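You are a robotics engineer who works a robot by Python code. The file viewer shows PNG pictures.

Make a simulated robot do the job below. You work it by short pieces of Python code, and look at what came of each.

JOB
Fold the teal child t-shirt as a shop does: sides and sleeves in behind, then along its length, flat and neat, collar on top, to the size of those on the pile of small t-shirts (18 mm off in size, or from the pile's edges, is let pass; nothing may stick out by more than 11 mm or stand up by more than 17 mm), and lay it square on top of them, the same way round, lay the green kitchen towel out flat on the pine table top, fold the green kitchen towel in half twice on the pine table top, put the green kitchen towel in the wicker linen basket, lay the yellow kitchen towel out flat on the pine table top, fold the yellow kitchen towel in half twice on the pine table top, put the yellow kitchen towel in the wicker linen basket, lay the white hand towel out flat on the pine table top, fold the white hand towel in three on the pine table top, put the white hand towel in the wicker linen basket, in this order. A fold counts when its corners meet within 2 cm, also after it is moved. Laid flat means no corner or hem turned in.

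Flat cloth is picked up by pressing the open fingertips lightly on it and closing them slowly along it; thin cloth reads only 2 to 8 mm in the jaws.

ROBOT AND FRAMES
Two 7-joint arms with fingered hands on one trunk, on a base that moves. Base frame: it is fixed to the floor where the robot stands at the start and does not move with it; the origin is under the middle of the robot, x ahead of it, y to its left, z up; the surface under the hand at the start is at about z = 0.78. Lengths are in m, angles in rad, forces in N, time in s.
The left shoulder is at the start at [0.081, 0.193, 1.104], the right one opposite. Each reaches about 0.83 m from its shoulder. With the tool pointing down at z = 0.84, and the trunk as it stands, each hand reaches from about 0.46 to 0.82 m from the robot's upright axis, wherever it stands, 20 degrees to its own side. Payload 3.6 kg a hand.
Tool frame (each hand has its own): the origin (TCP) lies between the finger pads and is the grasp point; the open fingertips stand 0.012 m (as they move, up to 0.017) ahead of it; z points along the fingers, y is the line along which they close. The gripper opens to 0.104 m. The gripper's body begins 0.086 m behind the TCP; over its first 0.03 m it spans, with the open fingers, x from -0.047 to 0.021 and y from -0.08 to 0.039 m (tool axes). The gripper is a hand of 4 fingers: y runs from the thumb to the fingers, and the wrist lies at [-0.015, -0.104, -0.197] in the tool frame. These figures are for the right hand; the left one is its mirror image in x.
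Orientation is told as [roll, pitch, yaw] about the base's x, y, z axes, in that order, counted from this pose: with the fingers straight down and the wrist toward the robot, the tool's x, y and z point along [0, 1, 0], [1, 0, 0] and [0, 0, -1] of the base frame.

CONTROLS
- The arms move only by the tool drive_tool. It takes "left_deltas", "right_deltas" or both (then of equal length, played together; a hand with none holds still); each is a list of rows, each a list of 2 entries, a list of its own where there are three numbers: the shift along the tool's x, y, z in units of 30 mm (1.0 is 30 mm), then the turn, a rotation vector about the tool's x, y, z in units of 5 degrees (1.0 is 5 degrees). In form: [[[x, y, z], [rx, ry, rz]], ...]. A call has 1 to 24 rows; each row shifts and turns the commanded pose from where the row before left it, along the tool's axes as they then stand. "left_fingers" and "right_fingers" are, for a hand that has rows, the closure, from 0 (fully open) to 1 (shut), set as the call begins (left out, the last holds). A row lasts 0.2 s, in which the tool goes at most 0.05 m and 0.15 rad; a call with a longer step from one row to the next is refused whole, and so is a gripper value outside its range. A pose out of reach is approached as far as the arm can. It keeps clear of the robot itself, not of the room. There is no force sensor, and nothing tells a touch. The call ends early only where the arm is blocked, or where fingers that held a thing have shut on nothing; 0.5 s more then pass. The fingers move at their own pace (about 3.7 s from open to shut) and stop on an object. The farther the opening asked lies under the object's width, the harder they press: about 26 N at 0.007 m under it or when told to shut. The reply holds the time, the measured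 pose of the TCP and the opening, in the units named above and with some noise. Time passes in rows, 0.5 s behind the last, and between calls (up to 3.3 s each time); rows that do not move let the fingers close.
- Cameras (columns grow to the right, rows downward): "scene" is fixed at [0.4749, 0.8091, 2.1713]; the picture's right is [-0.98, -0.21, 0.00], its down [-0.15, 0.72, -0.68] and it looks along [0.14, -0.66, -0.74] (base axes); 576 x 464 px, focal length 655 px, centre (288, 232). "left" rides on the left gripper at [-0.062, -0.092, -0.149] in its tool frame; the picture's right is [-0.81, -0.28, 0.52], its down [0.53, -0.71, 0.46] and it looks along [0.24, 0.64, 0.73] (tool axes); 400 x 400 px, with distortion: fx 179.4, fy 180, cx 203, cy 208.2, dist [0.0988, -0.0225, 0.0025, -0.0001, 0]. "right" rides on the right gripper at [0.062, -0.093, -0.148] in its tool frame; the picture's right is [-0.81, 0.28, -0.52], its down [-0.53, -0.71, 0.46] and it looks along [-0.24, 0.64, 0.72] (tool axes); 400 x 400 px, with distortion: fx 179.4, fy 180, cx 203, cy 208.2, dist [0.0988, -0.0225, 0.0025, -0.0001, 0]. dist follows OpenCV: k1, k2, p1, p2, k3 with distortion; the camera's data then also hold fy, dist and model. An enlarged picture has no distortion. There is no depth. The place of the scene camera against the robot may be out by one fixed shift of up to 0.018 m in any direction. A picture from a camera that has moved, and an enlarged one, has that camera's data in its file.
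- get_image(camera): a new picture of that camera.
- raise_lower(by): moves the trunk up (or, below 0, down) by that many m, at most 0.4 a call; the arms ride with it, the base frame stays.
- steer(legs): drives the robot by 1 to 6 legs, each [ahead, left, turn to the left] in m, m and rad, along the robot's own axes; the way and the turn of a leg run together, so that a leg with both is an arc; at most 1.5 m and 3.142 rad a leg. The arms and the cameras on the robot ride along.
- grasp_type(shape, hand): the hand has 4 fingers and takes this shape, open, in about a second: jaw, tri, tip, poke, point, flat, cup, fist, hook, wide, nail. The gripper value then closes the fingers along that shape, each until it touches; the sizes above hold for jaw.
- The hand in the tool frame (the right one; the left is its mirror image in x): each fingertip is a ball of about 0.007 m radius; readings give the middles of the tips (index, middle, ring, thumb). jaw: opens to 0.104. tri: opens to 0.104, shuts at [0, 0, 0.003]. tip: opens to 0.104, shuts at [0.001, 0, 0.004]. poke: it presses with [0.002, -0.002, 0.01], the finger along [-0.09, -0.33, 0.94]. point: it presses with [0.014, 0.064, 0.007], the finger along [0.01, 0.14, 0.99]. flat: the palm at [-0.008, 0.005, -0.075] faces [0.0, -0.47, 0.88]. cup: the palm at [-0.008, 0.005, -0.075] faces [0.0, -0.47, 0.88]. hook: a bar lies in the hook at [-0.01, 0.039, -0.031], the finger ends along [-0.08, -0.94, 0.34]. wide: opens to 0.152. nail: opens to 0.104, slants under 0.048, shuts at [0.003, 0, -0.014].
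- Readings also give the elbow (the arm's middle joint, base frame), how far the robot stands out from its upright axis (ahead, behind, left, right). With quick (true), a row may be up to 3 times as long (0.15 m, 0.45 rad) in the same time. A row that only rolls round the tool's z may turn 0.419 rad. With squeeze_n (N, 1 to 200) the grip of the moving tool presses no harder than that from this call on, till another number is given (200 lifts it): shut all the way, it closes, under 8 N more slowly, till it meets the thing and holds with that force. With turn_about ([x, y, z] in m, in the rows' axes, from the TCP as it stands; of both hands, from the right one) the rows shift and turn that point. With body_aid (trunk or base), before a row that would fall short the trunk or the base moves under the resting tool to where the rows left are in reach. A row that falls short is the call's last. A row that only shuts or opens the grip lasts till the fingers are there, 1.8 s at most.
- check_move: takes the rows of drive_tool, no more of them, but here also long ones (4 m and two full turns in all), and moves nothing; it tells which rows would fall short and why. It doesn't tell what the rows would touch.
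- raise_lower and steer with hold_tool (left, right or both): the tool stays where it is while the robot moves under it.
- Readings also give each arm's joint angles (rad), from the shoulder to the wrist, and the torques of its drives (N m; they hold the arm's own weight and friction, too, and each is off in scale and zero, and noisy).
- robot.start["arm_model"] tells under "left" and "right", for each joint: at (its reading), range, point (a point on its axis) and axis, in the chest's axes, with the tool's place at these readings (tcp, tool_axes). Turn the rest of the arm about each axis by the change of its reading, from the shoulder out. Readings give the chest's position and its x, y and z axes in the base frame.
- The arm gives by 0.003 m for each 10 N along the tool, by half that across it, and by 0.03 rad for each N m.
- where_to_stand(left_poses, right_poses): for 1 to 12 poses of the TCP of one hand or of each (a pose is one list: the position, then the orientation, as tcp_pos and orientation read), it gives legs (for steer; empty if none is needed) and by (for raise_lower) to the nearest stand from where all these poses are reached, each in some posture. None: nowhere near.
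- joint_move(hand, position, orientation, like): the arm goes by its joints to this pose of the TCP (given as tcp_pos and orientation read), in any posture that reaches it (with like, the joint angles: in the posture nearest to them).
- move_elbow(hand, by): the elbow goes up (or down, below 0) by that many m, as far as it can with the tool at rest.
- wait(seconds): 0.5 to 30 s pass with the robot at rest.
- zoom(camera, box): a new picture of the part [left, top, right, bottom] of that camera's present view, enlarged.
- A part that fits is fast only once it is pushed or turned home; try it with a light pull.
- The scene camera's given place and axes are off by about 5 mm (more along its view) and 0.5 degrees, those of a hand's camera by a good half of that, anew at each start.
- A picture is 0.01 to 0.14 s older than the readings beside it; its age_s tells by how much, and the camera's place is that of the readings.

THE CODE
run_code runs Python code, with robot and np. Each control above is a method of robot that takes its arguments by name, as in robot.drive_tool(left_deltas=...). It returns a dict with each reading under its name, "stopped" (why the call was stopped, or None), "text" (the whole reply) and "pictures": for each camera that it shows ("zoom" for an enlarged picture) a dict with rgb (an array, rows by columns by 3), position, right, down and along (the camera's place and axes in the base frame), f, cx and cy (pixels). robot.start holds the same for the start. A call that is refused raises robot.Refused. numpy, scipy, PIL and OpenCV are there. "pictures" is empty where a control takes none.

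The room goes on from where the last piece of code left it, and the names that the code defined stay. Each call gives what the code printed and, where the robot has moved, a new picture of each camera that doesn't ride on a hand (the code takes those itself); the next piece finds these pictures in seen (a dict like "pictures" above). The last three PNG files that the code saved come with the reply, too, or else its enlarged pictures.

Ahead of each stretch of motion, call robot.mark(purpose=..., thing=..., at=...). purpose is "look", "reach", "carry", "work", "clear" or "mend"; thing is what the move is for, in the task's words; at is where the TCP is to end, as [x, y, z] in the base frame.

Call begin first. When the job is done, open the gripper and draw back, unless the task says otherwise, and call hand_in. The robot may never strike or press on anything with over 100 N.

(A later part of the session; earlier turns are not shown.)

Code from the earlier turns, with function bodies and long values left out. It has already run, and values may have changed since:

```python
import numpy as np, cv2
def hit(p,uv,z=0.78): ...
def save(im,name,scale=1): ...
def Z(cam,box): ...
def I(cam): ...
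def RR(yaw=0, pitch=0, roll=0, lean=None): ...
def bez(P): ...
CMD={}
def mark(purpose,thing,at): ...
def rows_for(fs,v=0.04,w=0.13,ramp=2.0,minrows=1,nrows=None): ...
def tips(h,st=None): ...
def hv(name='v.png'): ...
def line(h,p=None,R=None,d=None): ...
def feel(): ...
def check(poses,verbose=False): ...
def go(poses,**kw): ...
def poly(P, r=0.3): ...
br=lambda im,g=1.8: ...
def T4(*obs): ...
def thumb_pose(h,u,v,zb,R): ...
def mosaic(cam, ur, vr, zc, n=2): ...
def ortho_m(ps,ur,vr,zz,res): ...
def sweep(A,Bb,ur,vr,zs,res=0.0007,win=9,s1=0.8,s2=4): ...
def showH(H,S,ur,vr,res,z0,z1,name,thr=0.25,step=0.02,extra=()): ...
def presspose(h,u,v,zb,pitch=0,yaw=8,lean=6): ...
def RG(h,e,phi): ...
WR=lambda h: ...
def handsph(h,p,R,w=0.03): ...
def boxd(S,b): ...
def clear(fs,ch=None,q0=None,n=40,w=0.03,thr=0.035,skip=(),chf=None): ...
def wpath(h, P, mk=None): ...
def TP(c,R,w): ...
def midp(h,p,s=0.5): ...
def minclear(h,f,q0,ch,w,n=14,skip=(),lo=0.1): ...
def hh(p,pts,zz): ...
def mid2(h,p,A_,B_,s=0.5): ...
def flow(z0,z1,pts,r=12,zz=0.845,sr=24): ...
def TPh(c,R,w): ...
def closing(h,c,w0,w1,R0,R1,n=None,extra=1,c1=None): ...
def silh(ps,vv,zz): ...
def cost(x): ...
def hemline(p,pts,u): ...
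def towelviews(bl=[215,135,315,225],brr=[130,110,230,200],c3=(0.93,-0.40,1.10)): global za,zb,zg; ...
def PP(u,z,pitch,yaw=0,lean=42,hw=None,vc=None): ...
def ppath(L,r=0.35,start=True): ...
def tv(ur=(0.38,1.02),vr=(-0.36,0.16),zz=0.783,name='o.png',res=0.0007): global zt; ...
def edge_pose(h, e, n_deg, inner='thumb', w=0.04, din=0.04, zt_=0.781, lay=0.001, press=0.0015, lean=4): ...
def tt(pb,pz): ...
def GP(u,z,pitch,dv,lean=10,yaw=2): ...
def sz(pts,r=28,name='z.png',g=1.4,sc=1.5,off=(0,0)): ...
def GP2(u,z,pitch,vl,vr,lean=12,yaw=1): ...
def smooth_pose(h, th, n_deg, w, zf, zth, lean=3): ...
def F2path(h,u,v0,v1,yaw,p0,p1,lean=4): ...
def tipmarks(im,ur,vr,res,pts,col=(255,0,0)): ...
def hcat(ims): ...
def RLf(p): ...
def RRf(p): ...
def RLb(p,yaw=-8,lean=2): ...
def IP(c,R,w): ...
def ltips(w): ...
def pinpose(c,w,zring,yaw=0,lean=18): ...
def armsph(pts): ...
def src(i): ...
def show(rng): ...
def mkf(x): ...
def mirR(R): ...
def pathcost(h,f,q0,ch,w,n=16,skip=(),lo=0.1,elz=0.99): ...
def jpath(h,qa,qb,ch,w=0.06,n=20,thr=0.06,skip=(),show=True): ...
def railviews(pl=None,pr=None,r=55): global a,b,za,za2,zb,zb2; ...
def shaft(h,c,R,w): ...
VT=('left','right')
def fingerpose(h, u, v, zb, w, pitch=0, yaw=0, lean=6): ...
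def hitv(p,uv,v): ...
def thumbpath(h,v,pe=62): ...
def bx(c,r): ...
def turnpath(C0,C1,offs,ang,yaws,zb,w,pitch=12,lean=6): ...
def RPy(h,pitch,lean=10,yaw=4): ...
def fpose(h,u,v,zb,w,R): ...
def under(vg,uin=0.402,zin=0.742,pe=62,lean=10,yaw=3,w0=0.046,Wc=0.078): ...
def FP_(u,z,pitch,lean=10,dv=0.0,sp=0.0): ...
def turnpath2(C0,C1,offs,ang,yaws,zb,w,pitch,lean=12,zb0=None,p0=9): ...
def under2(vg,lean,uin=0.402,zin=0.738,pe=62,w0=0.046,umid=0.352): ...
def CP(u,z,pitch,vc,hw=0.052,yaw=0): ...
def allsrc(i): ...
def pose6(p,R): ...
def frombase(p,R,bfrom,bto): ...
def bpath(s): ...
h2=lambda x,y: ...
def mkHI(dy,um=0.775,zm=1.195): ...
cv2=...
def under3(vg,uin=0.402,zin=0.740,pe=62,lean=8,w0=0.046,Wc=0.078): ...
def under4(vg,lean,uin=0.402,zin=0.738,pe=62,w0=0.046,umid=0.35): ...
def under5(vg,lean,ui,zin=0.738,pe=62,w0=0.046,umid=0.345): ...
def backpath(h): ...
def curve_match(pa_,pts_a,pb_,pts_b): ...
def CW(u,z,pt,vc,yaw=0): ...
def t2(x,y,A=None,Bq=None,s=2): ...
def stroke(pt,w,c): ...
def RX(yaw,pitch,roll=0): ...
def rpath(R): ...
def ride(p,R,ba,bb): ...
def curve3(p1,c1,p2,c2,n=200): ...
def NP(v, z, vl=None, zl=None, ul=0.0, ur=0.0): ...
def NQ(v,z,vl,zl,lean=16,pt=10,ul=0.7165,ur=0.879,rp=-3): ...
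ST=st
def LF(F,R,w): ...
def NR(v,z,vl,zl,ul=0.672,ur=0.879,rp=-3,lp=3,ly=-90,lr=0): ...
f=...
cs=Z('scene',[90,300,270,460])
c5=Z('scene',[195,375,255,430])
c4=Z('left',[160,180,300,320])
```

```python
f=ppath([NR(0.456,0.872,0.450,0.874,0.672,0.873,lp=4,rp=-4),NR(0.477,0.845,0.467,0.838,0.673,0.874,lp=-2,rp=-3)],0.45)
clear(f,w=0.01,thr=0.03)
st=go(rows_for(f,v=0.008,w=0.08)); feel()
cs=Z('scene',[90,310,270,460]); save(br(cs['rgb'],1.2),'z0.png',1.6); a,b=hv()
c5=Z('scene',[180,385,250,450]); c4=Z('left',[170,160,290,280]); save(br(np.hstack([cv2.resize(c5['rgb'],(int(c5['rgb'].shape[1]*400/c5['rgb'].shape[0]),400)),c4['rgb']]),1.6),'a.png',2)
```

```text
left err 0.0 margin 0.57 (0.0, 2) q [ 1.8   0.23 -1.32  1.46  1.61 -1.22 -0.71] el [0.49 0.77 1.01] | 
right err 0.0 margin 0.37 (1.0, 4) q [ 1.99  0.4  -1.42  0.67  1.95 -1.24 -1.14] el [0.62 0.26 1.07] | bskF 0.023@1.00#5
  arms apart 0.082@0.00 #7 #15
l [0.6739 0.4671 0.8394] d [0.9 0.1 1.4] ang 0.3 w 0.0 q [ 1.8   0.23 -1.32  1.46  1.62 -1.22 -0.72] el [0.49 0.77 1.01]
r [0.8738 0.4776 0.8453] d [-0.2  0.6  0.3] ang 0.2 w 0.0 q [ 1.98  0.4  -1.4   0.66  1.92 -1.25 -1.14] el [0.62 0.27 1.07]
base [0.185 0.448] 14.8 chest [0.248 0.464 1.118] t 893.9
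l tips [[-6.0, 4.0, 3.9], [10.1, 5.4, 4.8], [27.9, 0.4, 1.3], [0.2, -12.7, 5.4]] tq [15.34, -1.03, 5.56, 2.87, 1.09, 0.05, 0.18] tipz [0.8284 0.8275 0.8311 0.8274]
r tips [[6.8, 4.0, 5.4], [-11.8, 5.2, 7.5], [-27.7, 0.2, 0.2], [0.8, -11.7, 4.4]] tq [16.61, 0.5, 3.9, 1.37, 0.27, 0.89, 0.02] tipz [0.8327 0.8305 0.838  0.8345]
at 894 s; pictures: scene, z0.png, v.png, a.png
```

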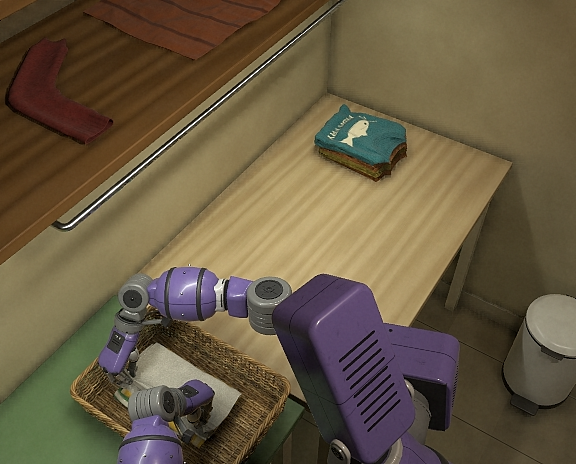

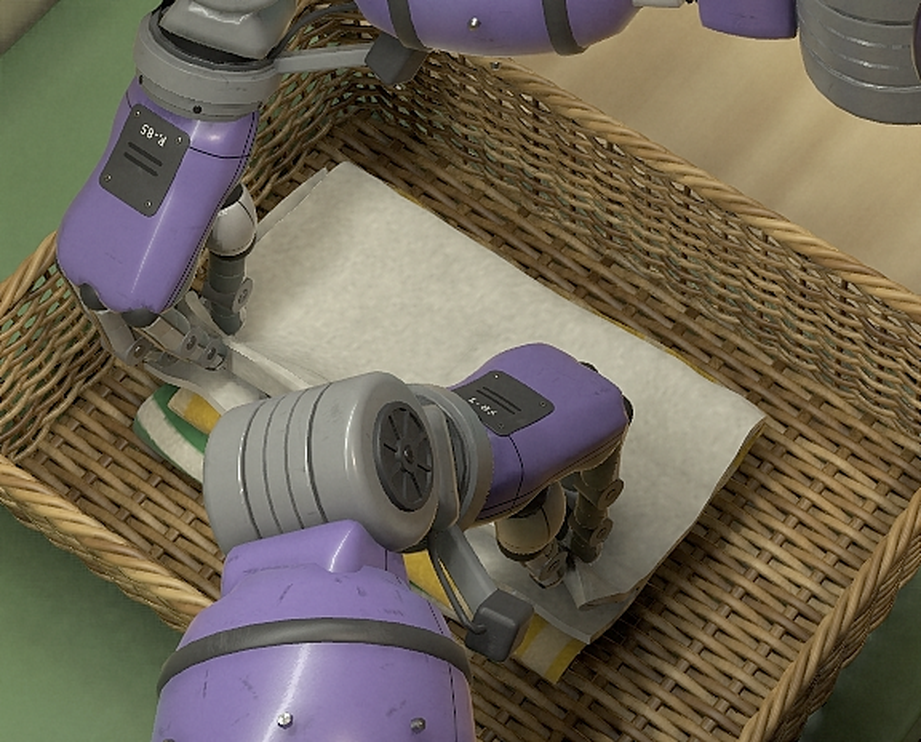

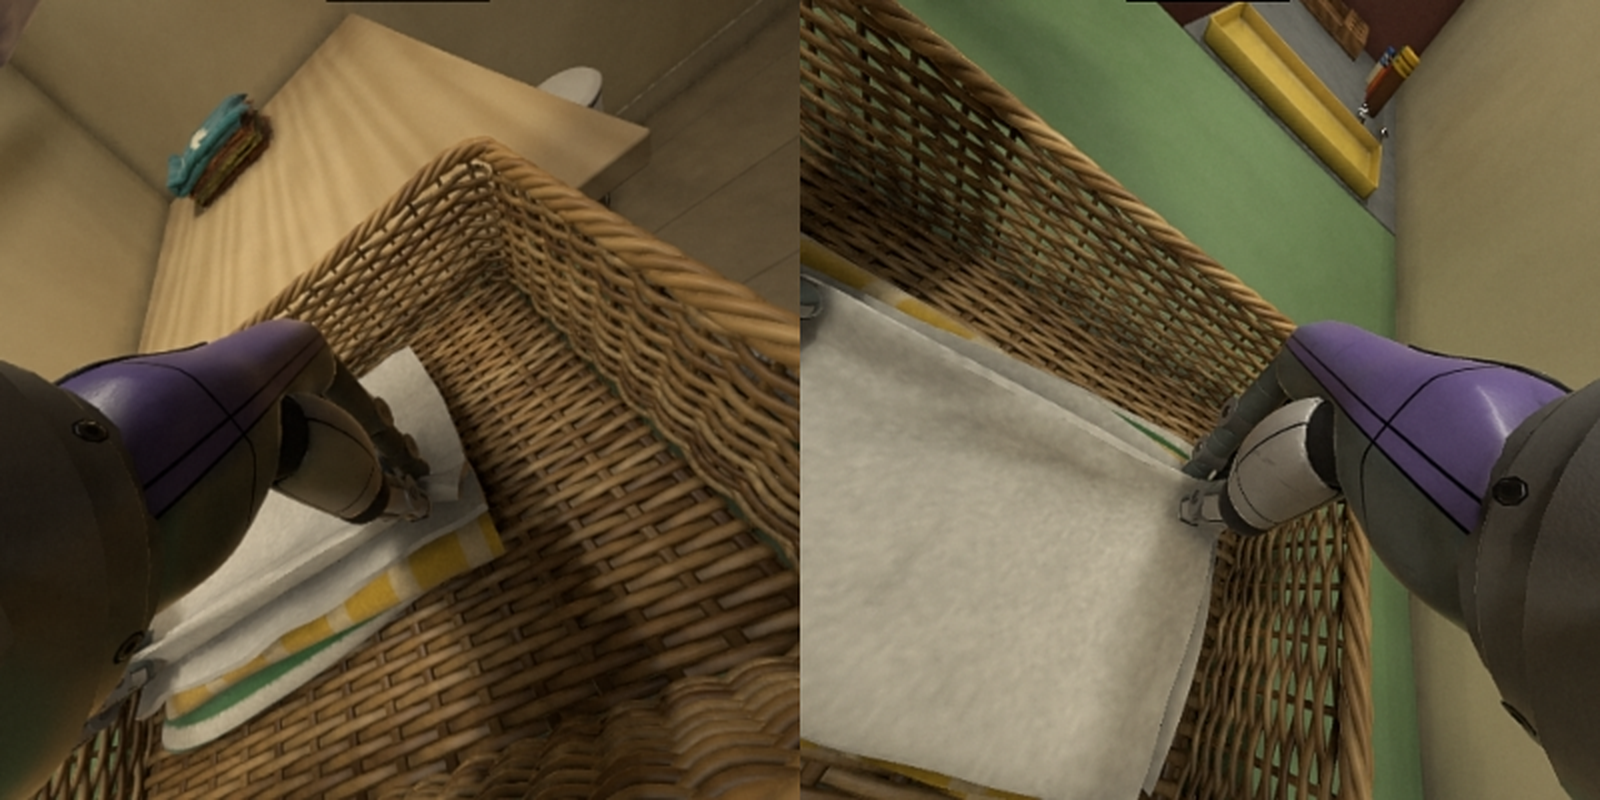

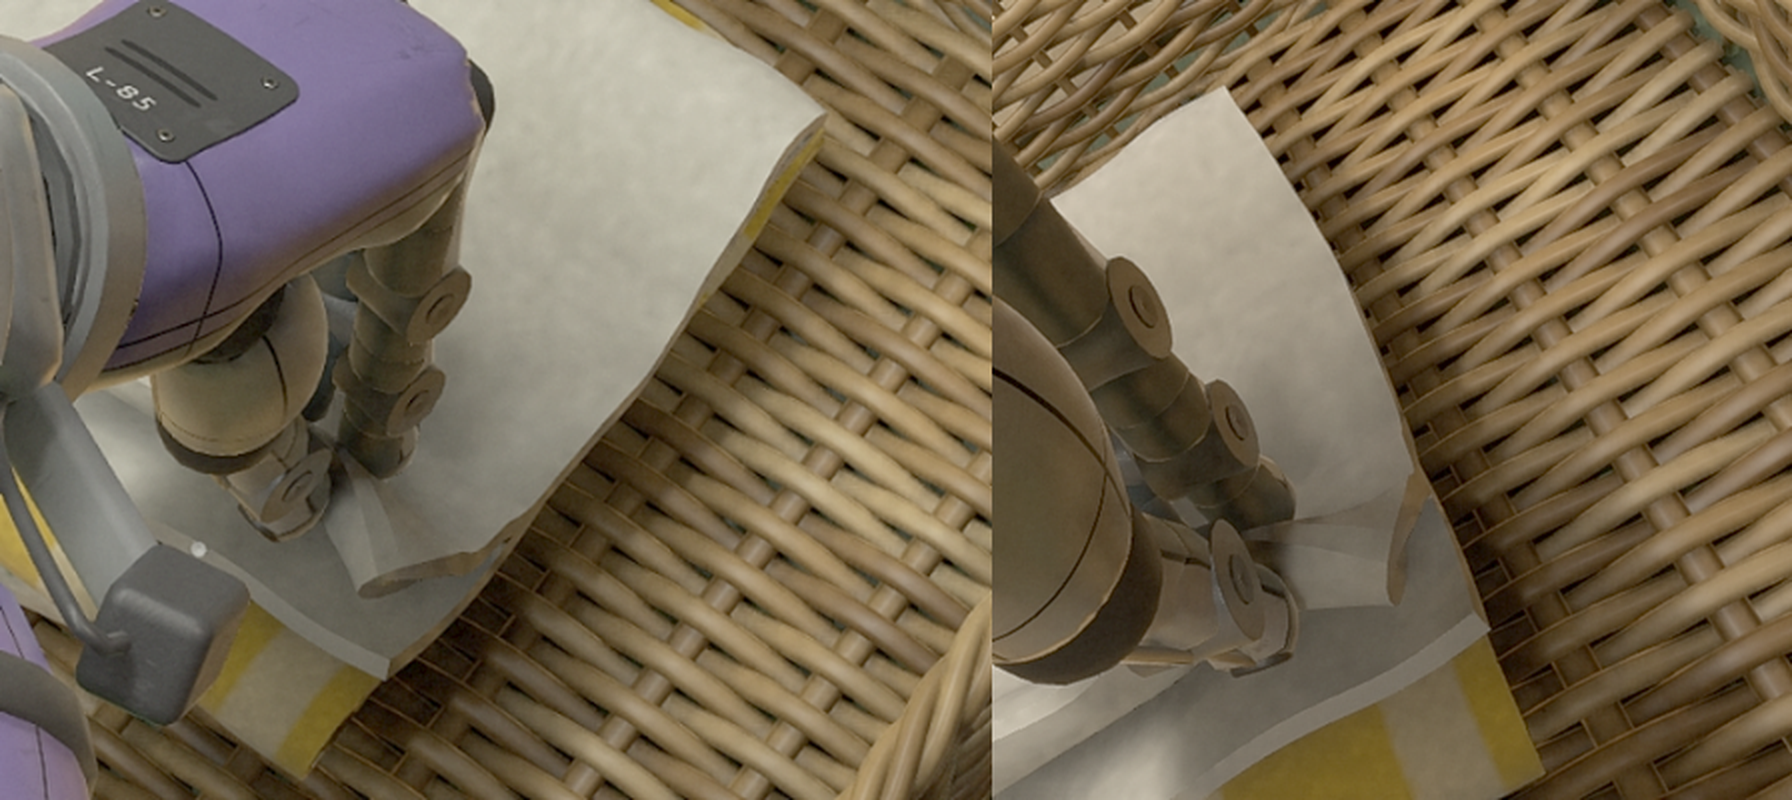

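```python
k=464/800; w0=992
def s5(x,y): return (c5,(x*k,y*k))
def l4(x,y): return (c4,((x-w0)/2,y/2))
print('nose near',T4(s5(362,594),l4(1393,603)))
print('flap near',T4(s5(389,660),l4(1478,613)))
print('crook near',T4(s5(827,116),l4(1226,87)))
print('top kink',T4(s5(482,552),l4(1422,472)))
c6=Z('right',[140,340,200,400]); c7=Z('scene',[135,335,170,365]); save(br(c6['rgb'],1.4),'a.png',2); save(br(c7['rgb'],1.1),'z0.png',1.4)
```

```text
nose near (array([0.6524, 0.4893, 0.8381]), [[0.1, 0.5], [-0.6, -0.2]])
flap near (array([0.6435, 0.494 , 0.8316]), [[0.1, -0.4], [0.3, 0.3]])
crook near (array([0.6452, 0.3621, 0.8194]), [[1.0, 1.3], [-1.2, 0.2]])
top kink (array([0.6429, 0.4686, 0.8282]), [[0.4, 2.1], [-2.0, -0.6]])
at 894 s; pictures: a.png, z0.png
```

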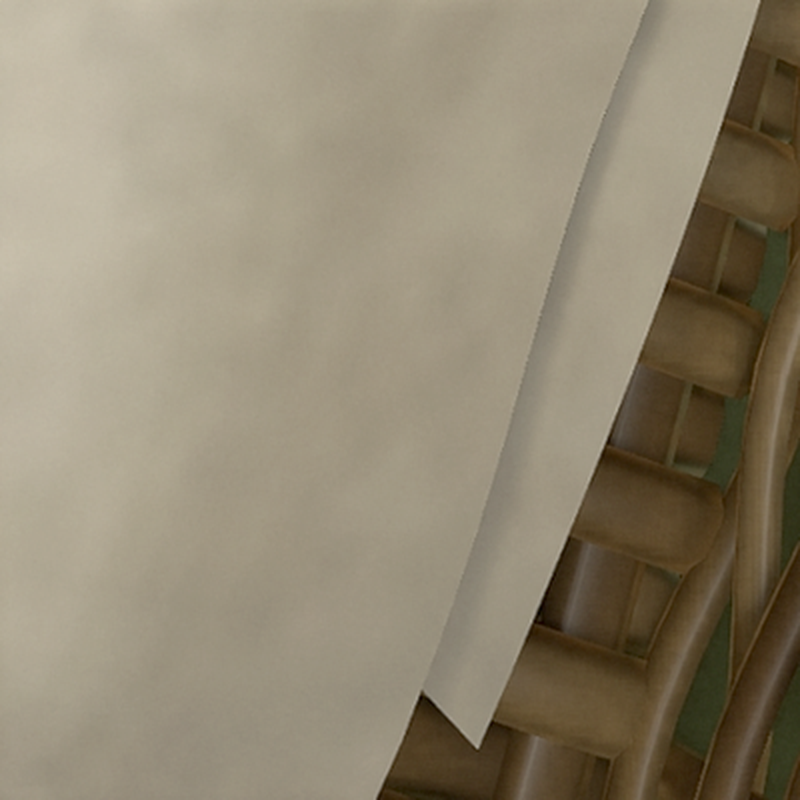

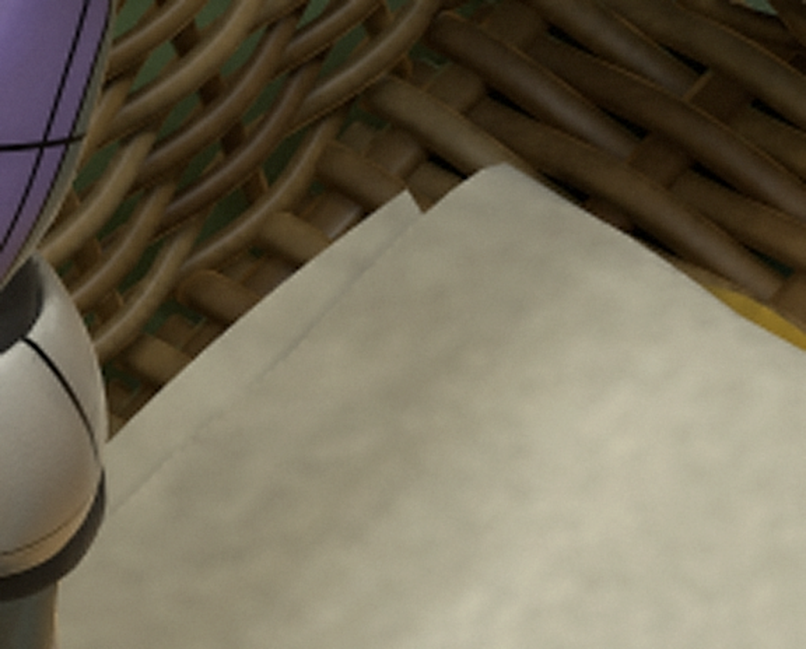

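```python
pL,RL=CMD['left']; FL=pL+RL@np.array([0.002,0.006,0.004]); pR,RRt=CMD['right']; cR=pR+RRt@np.array([0,-0.011,0.003])
n=9; ws=[min(0.04,max(0.0,0.0056*(i-0.3))) for i in range(n)]
gL=bez([(FL,RL),(FL+[0.0005,0.001,0.003],RR(-90,-7,0))]); gR=bez([(cR,RRt),(cR+[-0.0005,0.001,0.002],RR(89,5,0))])
P={'left':[LF(*gL((i+1)/n),ws[i]) for i in range(n)],'right':[TPh(*gR((i+1)/n),max(ws[i],0.006)) for i in range(n)]}
clear({h:(lambda s_,h=h:P[h][min(n-1,int(s_*n))]) for h in P},w=0.04,thr=0.03)
mark('clear','white hand towel',(0.775,0.495,0.85))
st=go(P,lw=0.04,rw=0.04); feel()
cs=Z('scene',[90,310,270,460]); save(br(cs['rgb'],1.2),'z0.png',1.6); a,b=hv()
```

```text
left err 0.0 margin 0.63 (0.0, 2) q [ 1.85  0.25 -1.34  1.47  1.6  -1.28 -0.69] el [0.49 0.78 1.03] | 
right err 0.0 margin 0.37 (0.0, 4) q [ 1.93  0.42 -1.32  0.68  2.   -1.2  -1.19] el [0.62 0.26 1.06] | bskF 0.022@0.00#5
  arms apart 0.094@0.90 #7 #12
l [0.6738 0.4894 0.8445] d [0.3 0.8 0.4] ang 0.1 w 0.0378 q [ 1.84  0.25 -1.34  1.47  1.6  -1.28 -0.69] el [0.49 0.78 1.02]
r [0.874  0.4951 0.85  ] d [0.2 0.8 0. ] ang 0.2 w 0.0406 q [ 1.95  0.42 -1.38  0.69  2.05 -1.18 -1.2 ] el [0.62 0.26 1.06]
base [0.185 0.448] 14.8 chest [0.248 0.464 1.118] t 896.2
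l tips [[-5.9, 27.7, 4.1], [10.7, 27.4, 3.8], [27.7, 27.5, 0.4], [0.5, -28.1, 3.0]] tq [16.91, -1.27, 6.27, 1.9, 0.61, 0.44, 0.06] tipz [0.8301 0.8304 0.8337 0.8379]
r tips [[6.6, 26.6, 3.7], [-10.5, 27.7, 3.5], [-26.6, 27.0, 0.8], [0.3, -28.1, 2.7]] tq [16.04, 0.38, 3.96, 1.88, 0.66, 0.11, 0.07] tipz [0.8417 0.842  0.8447 0.8378]
at 896 s; pictures: scene, z0.png, v.png
```

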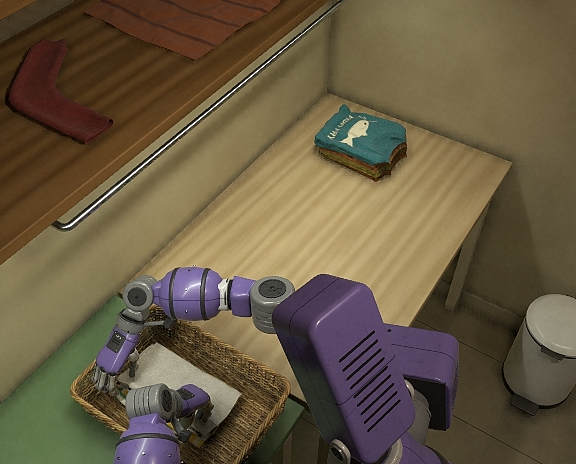

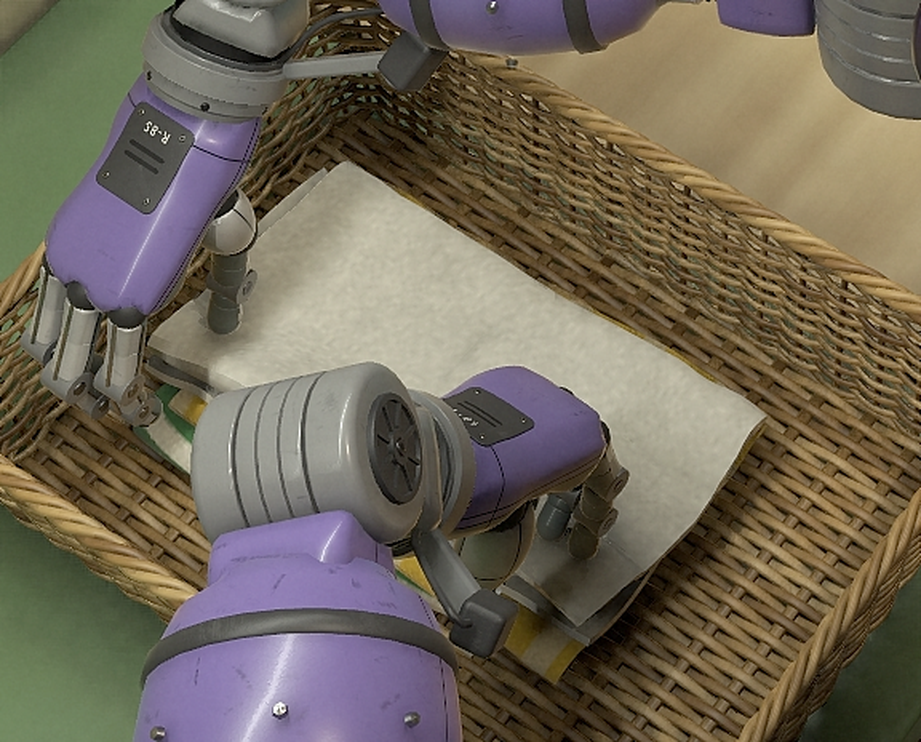

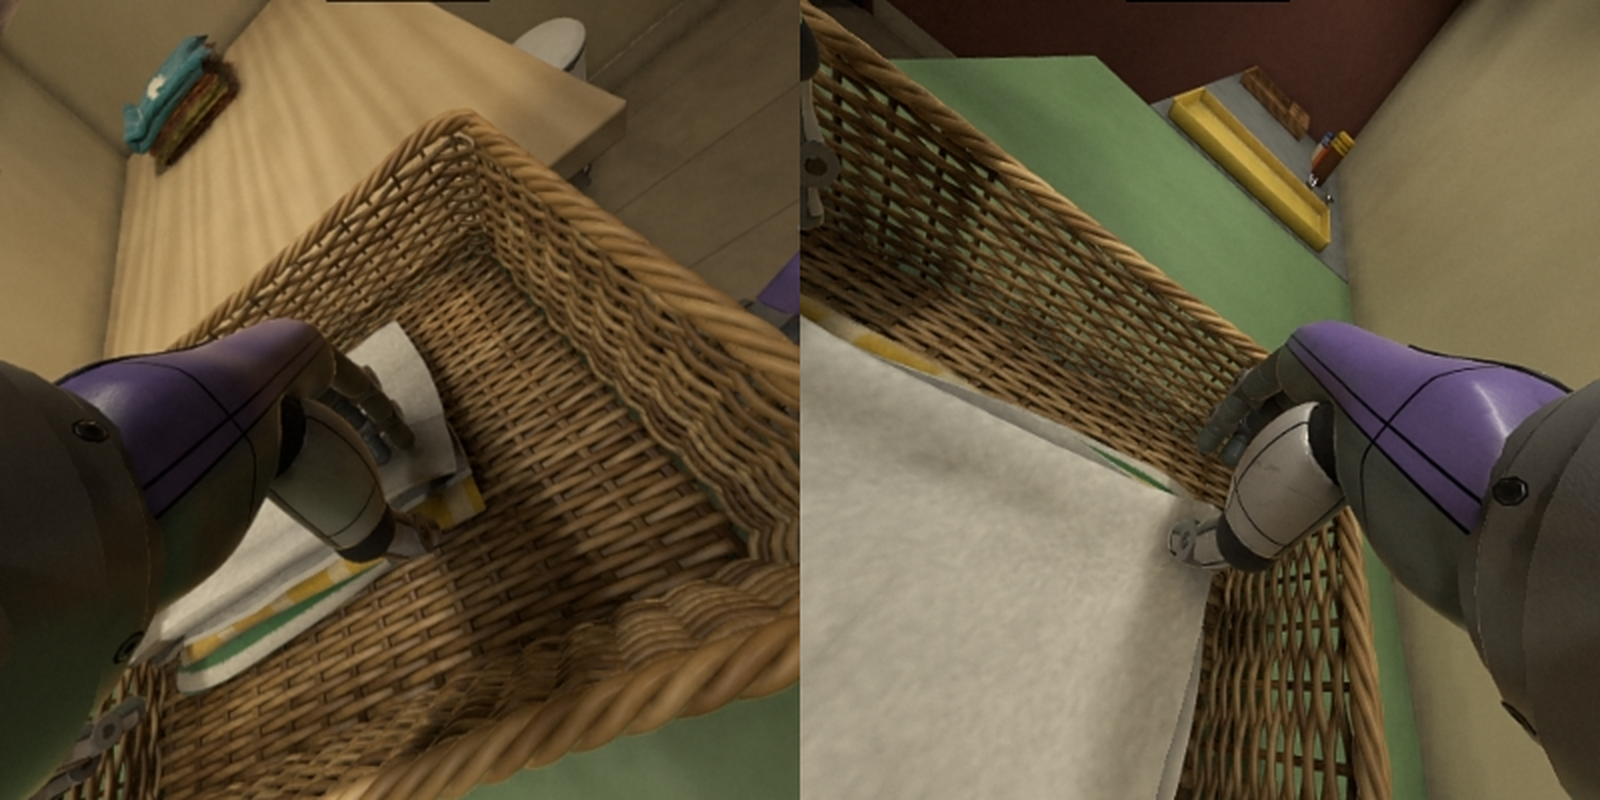

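```python
fs={h:line(h,d=[0,0,0.03]) for h in VT}
st=go(rows_for(fs,v=0.012,ramp=1)); feel()
cs=Z('scene',[90,310,270,460]); save(br(cs['rgb'],1.2),'z0.png',1.6); a,b=hv()
```

```text
l [0.6739 0.4891 0.8746] d [0.4 0.5 0.5] ang 0.2 w 0.0378 q [ 1.9   0.25 -1.32  1.48  1.65 -1.31 -0.66] el [0.5  0.78 1.04]
r [0.874  0.4949 0.8799] d [ 0.3  0.6 -0.1] ang 0.2 w 0.0406 q [ 2.    0.44 -1.36  0.72  2.04 -1.22 -1.14] el [0.62 0.25 1.07]
base [0.185 0.448] 14.8 chest [0.248 0.464 1.118] t 897.4
l tips [[-5.9, 27.7, 4.1], [10.7, 27.4, 3.8], [27.7, 27.5, 0.4], [0.5, -28.1, 3.0]] tq [16.52, -1.06, 6.43, 1.59, 0.61, 0.38, 0.06] tipz [0.8602 0.8605 0.8639 0.868 ]
r tips [[6.6, 26.6, 3.7], [-10.5, 27.7, 3.5], [-26.6, 27.0, 0.8], [0.3, -28.1, 2.7]] tq [16.25, 0.48, 3.96, 2.04, 0.65, 0.2, 0.1] tipz [0.8716 0.8719 0.8746 0.8677]
at 897 s; pictures: scene, z0.png, v.png
```

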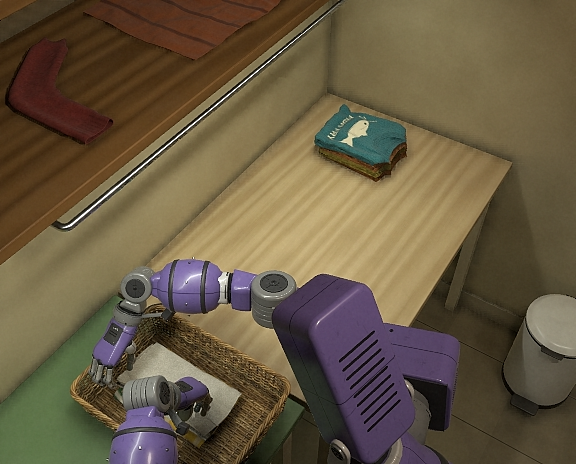

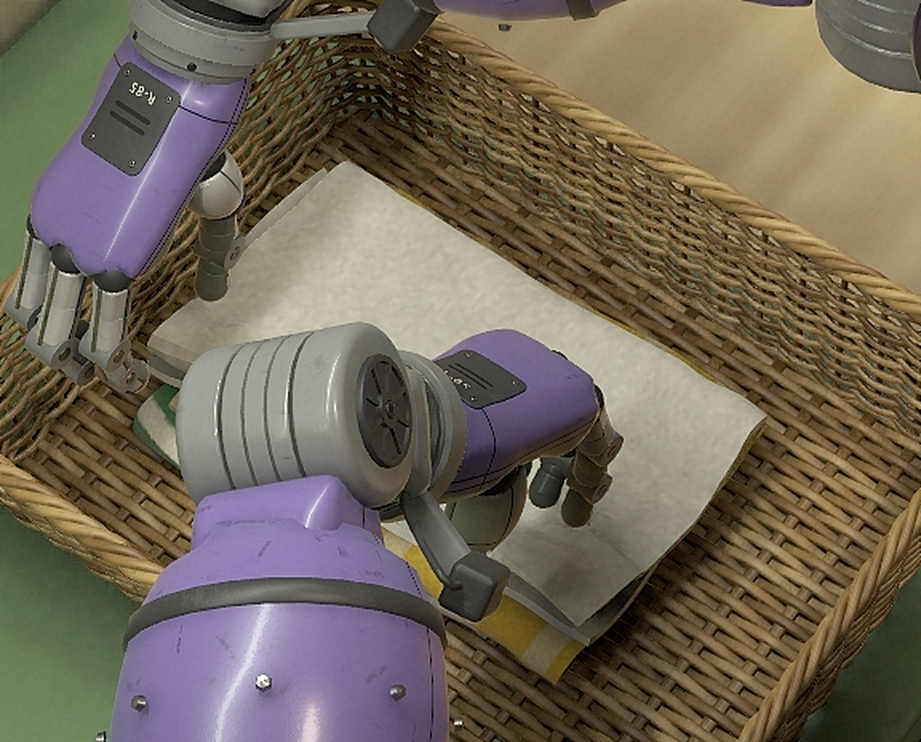

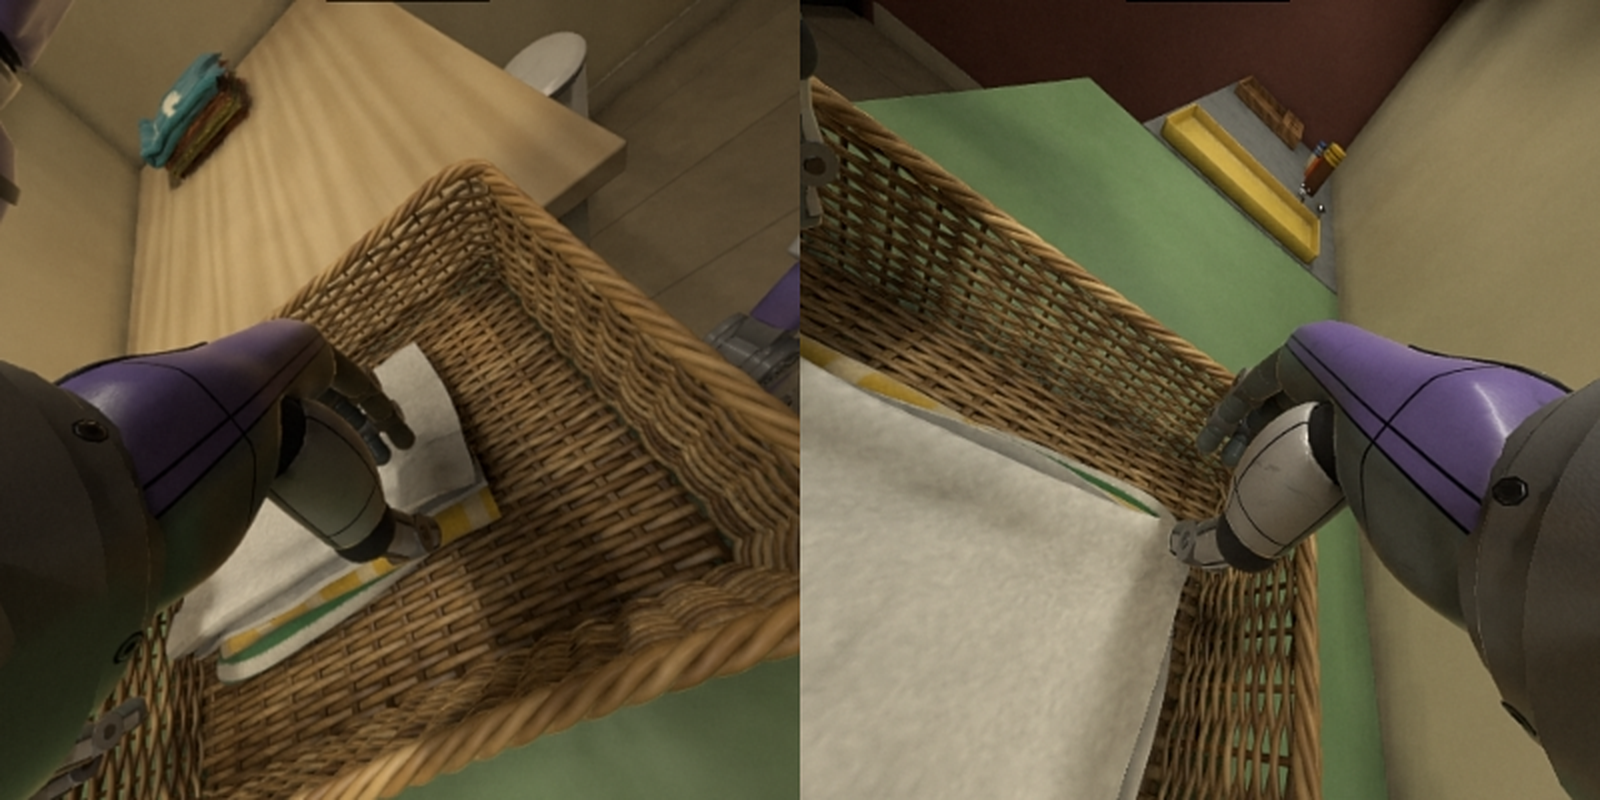

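```python
c4=Z('left',[70,295,130,355]); c5=Z('scene',[108,368,138,394]); c6=Z('left',[205,220,260,275]); c7=Z('scene',[183,422,218,452])
save(br(np.hstack([c4['rgb'],c6['rgb']]),1.5),'a.png',2); save(br(np.hstack([c5['rgb'],c7['rgb']]),1.3),'z0.png',1.4); print(c5['rgb'].shape,c7['rgb'].shape)
```

```text
(464, 576, 3) (464, 576, 3)
at 897 s; pictures: a.png, z0.png
```

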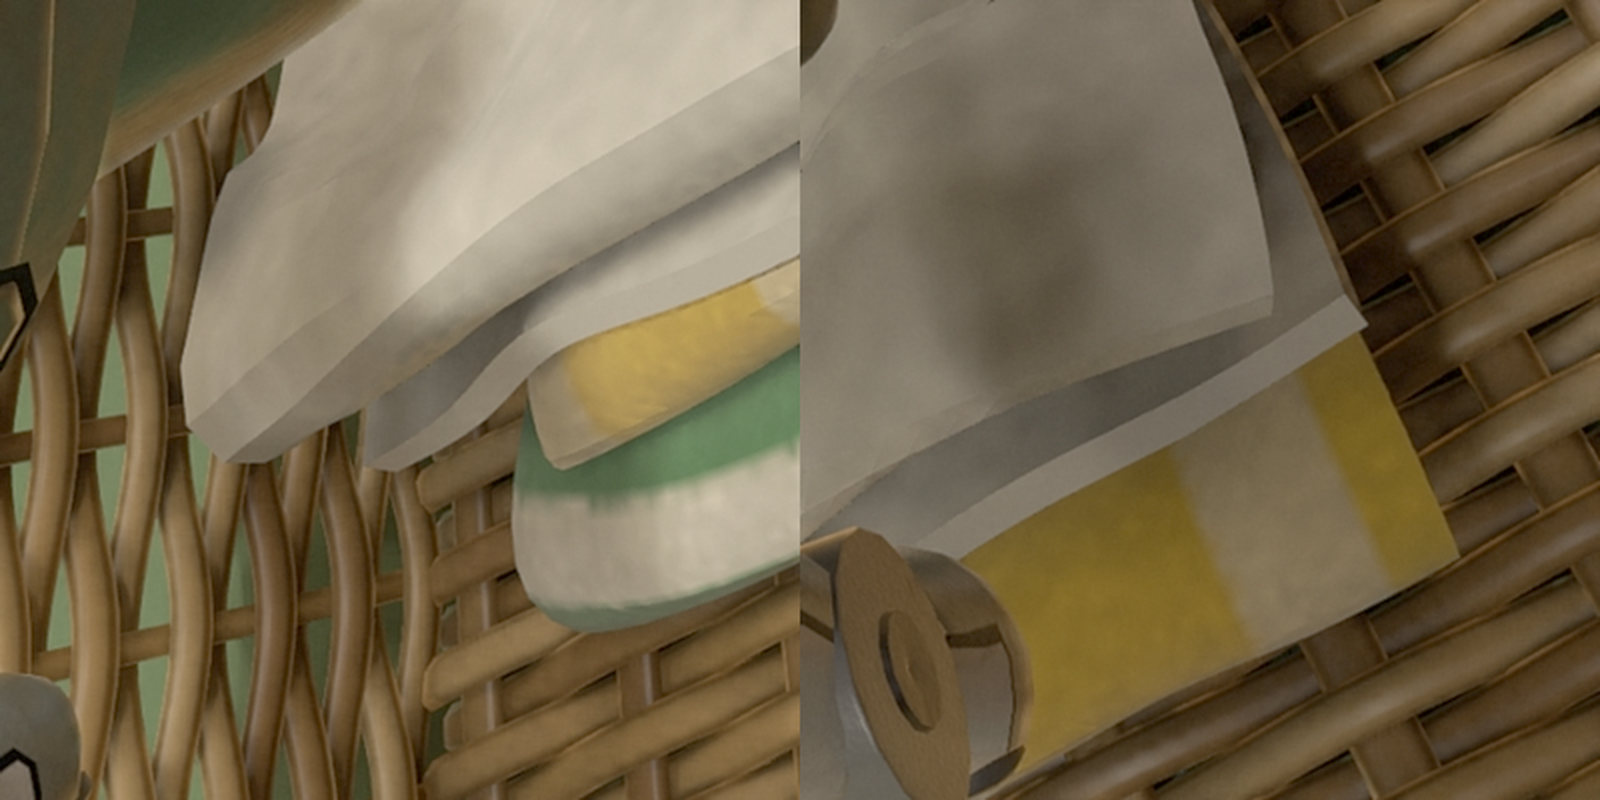

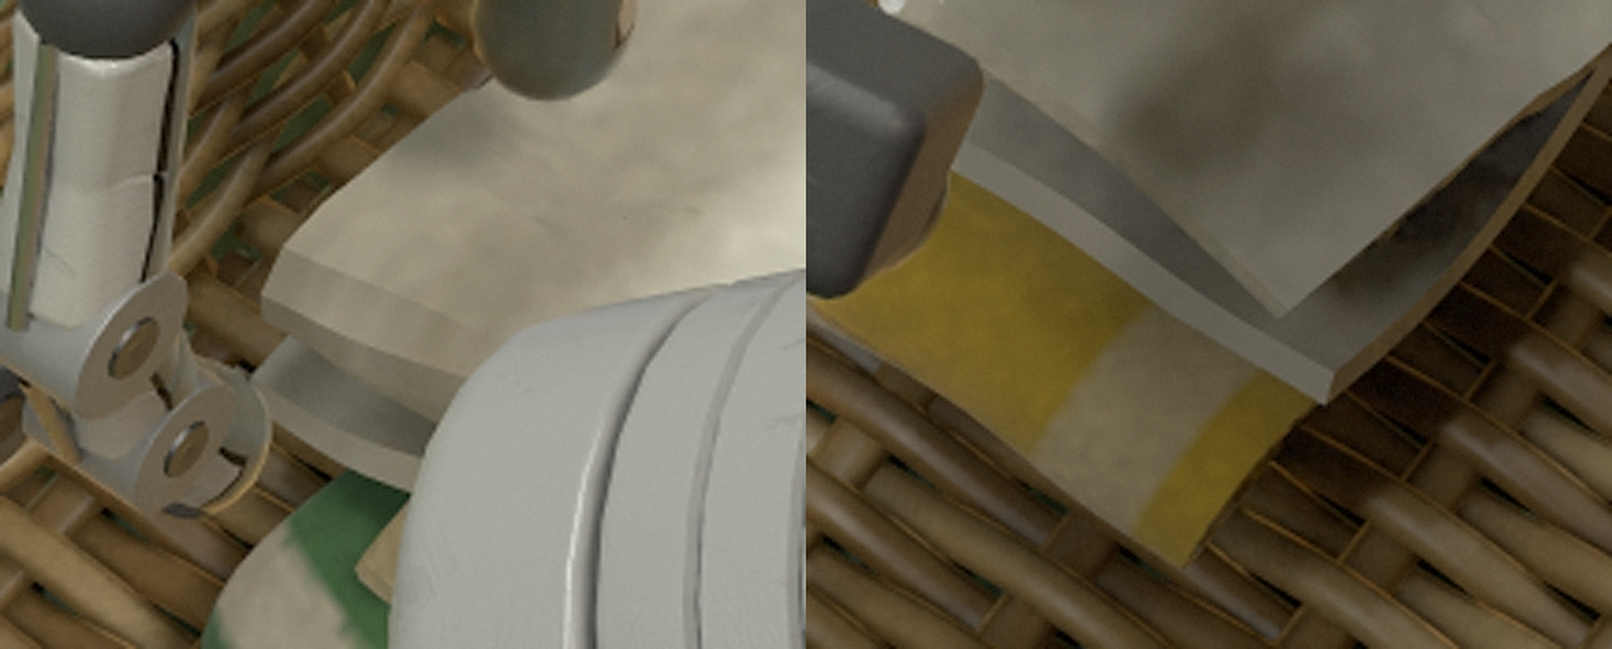

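```python
def TT(A,x,Bq,y,sa=2,sb=1.4): return T4((A,(x[0]/sa,x[1]/sa)),(Bq,(y[0]/sb,y[1]/sb)))
n1=TT(c4,(186,420),c5,(284,248)); n2=TT(c4,(214,452),c5,(262,297)); n3=TT(c4,(228,463),c5,(263,318)); fl=TT(c4,(364,462),c5,(250,378))
print('far nose',n1,n2,n3,'\nfar flap',fl)
for n_ in (n1,n2,n3): print(np.linalg.norm(n_[0]-fl[0]).round(4),(n_[0]-fl[0]).round(4))
nn=TT(c6,(1273-800,295),c7,(1294-806,305)); ff=TT(c6,(1345-800,295),c7,(1331-806,373)); print('near',nn,ff,np.linalg.norm(nn[0]-ff[0]).round(4))
```

```text
far nose (array([0.9024, 0.4889, 0.8372]), [[1.3, 6.3], [6.0, -7.4]]) (array([0.9021, 0.4929, 0.8341]), [[2.0, 8.4], [7.8, -10.1]]) (array([0.9007, 0.4945, 0.8336]), [[2.0, 8.3], [7.6, -10.0]]) 
far flap (array([0.9093, 0.4938, 0.8115]), [[1.6, 5.3], [5.0, -7.0]])
0.0271 [-0.0069 -0.0049  0.0257]
0.0237 [-0.0072 -0.0009  0.0226]
0.0237 [-0.0086  0.0007  0.0221]
near (array([0.6488, 0.4929, 0.836 ]), [[1.2, 1.3], [0.7, -1.9]]) (array([0.6455, 0.4925, 0.8251]), [[3.0, 3.8], [2.5, -5.3]]) 0.0114
at 897 s; pictures: none, as the robot has not moved
```

```python
holdL=bez([CMD['left'],CMD['left']])
for R in (RR(98,14,-16),RR(104,16,-18)):
    cP=np.array([0.890,0.484,0.816]); 
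    fR=poly([CMD['right'],TPh(cP+[0,0,0.04],R,0.04),TPh(cP,R,0.04)],0.35)
    clear({'right':fR,'left':holdL},w=0.04,thr=0.03)
    p,_=TPh(cP,R,0.04); print((p+np.array(ST['right_fingertips'])@R.T).round(3).tolist())
    P=rows_for({'right':fR},v=0.01,w=0.08); print(len(P['right']),check(P))
```

```text
right err 0.0 margin 0.42 (0.0, 4) q [ 1.79  0.51 -1.24  0.85  2.08 -0.97 -1.51] el [0.61 0.23 1.02] | bskF 0.019@0.88#2
left err 0.0 margin 0.65 (0.0, 2) q [ 1.9   0.25 -1.33  1.48  1.64 -1.31 -0.66] el [0.49 0.78 1.04] | 
  arms apart 0.071@1.00 #7 #14
[[0.876, 0.536, 0.827], [0.893, 0.538, 0.832], [0.908, 0.538, 0.838], [0.89, 0.484, 0.816]]
10 True
right err 0.0 margin 0.42 (0.0, 4) q [ 1.78  0.48 -1.2   0.76  2.14 -1.07 -1.68] el [0.61 0.24 1.02] | bskR 0.027@1.00#12, bskF 0.025@0.33#2
left err 0.0 margin 0.65 (0.0, 2) q [ 1.9   0.25 -1.33  1.48  1.64 -1.31 -0.66] el [0.49 0.78 1.04] | 
  arms apart 0.075@1.00 #7 #14
[[0.871, 0.534, 0.828], [0.887, 0.537, 0.834], [0.902, 0.538, 0.841], [0.89, 0.484, 0.816]]
11 True
at 897 s; pictures: scene
```

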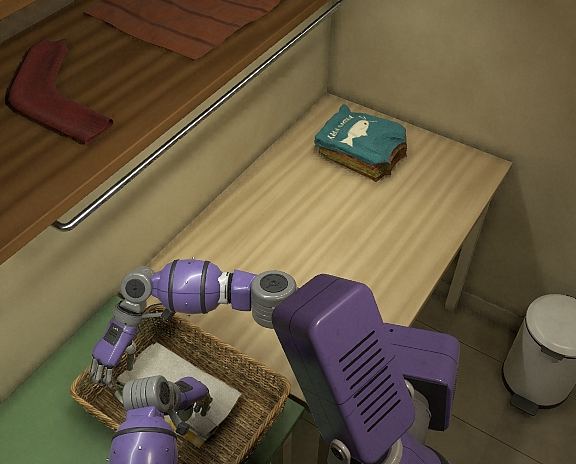

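```python
R=RR(98,14,-16); cP=np.array([0.889,0.485,0.816])
fR=poly([CMD['right'],TPh(cP+[0,0,0.042],R,0.04),TPh(cP,R,0.04)],0.3)
mark('work','white hand towel',(0.885,0.511,0.825))
st=go(rows_for({'right':fR},v=0.01,w=0.08)); feel(); print(tips('right').round(4))
c4=Z('left',[60,285,140,365]); c5=Z('scene',[100,355,150,400]); save(br(c4['rgb'],1.4),'a.png',2); save(br(c5['rgb'],1.2),'z0.png',1.4)
```

```text
l [0.6739 0.4892 0.8747] d [0.4 0.6 0.6] ang 0.2 w 0.0378 q [ 1.9   0.25 -1.32  1.48  1.65 -1.31 -0.66] el [0.5  0.78 1.04]
r [0.8842 0.5113 0.8259] d [-0.4  0.4  0.4] ang 0.4 w 0.0402 q [ 1.78  0.51 -1.21  0.86  2.04 -0.98 -1.49] el [0.61 0.23 1.02]
base [0.185 0.448] 14.8 chest [0.248 0.464 1.118] t 899.8
l tips [[-5.9, 27.7, 4.1], [10.7, 27.4, 3.8], [27.7, 27.5, 0.4], [0.5, -28.1, 3.0]] tq [16.56, -0.8, 6.33, 1.63, 0.59, 0.42, 0.07] tipz [0.8603 0.8606 0.864  0.8681]
r tips [[6.6, 26.6, 3.7], [-10.5, 27.7, 3.5], [-26.6, 27.0, 0.8], [0.3, -28.1, 2.7]] tq [14.68, 1.0, 4.06, 3.16, 0.52, 0.35, 0.12] tipz [0.82   0.825  0.8316 0.8096]
[[0.8752 0.5375 0.827 ]
 [0.8915 0.5396 0.832 ]
 [0.9064 0.5392 0.8386]
 [0.8882 0.485  0.8166]]
at 900 s; pictures: scene, a.png, z0.png
```

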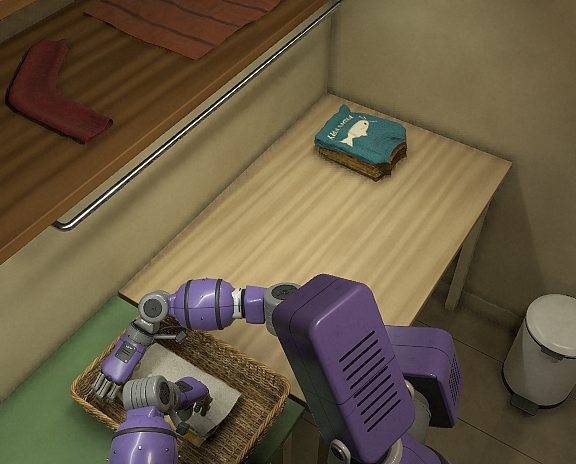

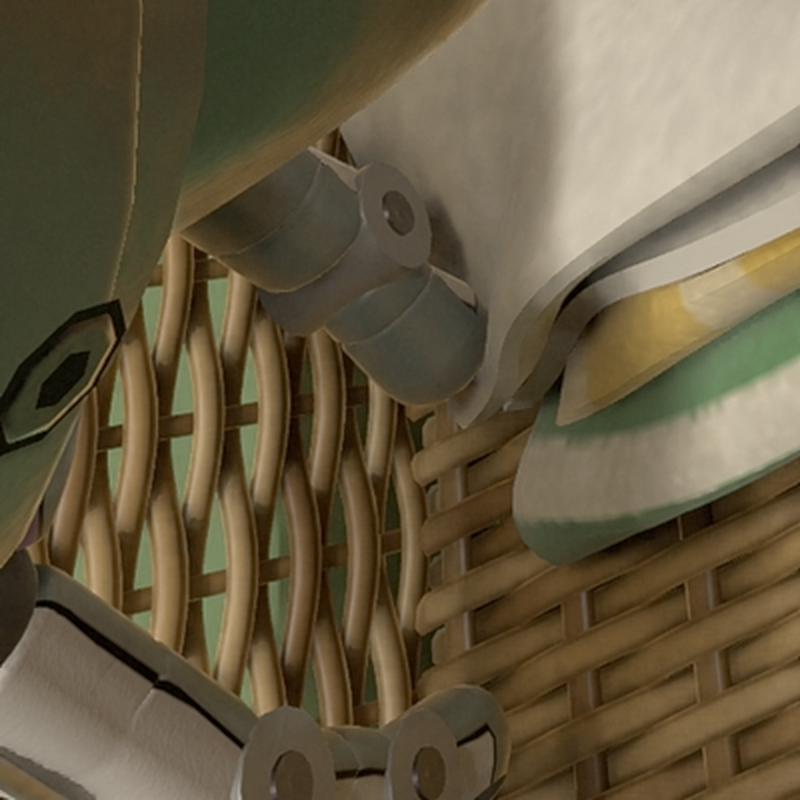

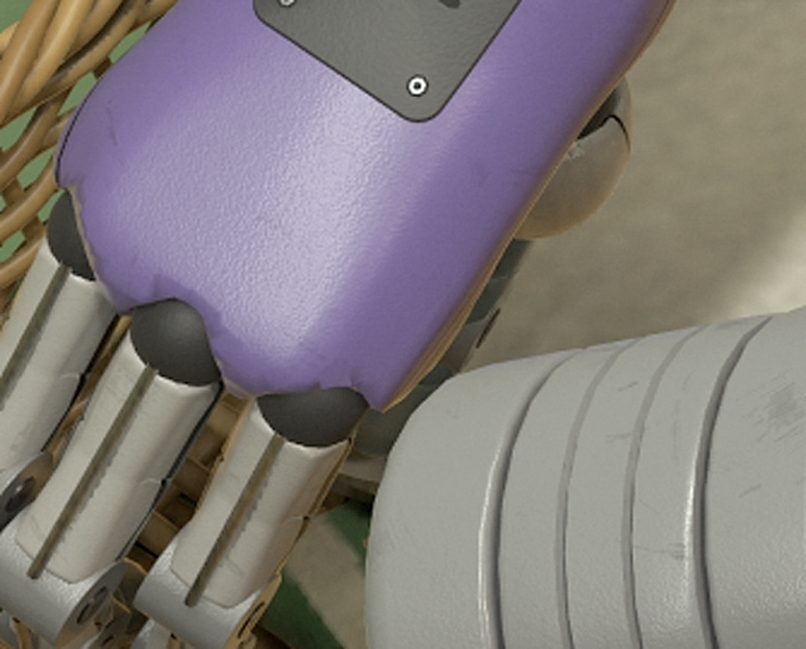

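```python
mark('clear','white hand towel',(0.88,0.505,0.90))
fR=poly([CMD['right'],(CMD['right'][0]+[0.002,0,0.035],CMD['right'][1]),(CMD['right'][0]+[-0.004,-0.01,0.075],RR(92,8,-12))],0.4)
st=go(rows_for({'right':fR},v=0.012,w=0.08)); feel()
c4=Z('left',[70,295,130,355]); c5=Z('scene',[108,368,138,394]); save(br(c4['rgb'],1.4),'a.png',2); save(br(c5['rgb'],1.2),'z0.png',1.4)
```

```text
l [0.674  0.4892 0.8747] d [0.5 0.5 0.6] ang 0.2 w 0.0378 q [ 1.9   0.25 -1.32  1.48  1.65 -1.31 -0.66] el [0.5  0.78 1.04]
r [0.8802 0.5013 0.9013] d [-0.4  0.4  0.8] ang 0.1 w 0.0406 q [ 1.97  0.57 -1.33  1.01  1.95 -1.03 -1.13] el [0.62 0.21 1.07]
base [0.185 0.448] 14.8 chest [0.248 0.464 1.118] t 901.9
l tips [[-5.9, 27.7, 4.1], [10.7, 27.4, 3.8], [27.7, 27.5, 0.4], [0.5, -28.1, 3.0]] tq [16.87, -0.81, 6.34, 1.65, 0.58, 0.43, 0.09] tipz [0.8603 0.8606 0.864  0.8681]
r tips [[6.6, 26.6, 3.7], [-10.5, 27.7, 3.5], [-26.6, 27.0, 0.8], [0.3, -28.1, 2.7]] tq [15.33, 0.3, 4.57, 2.02, 0.51, 0.39, 0.14] tipz [0.8931 0.8969 0.9028 0.8877]
at 902 s; pictures: scene, a.png, z0.png
```

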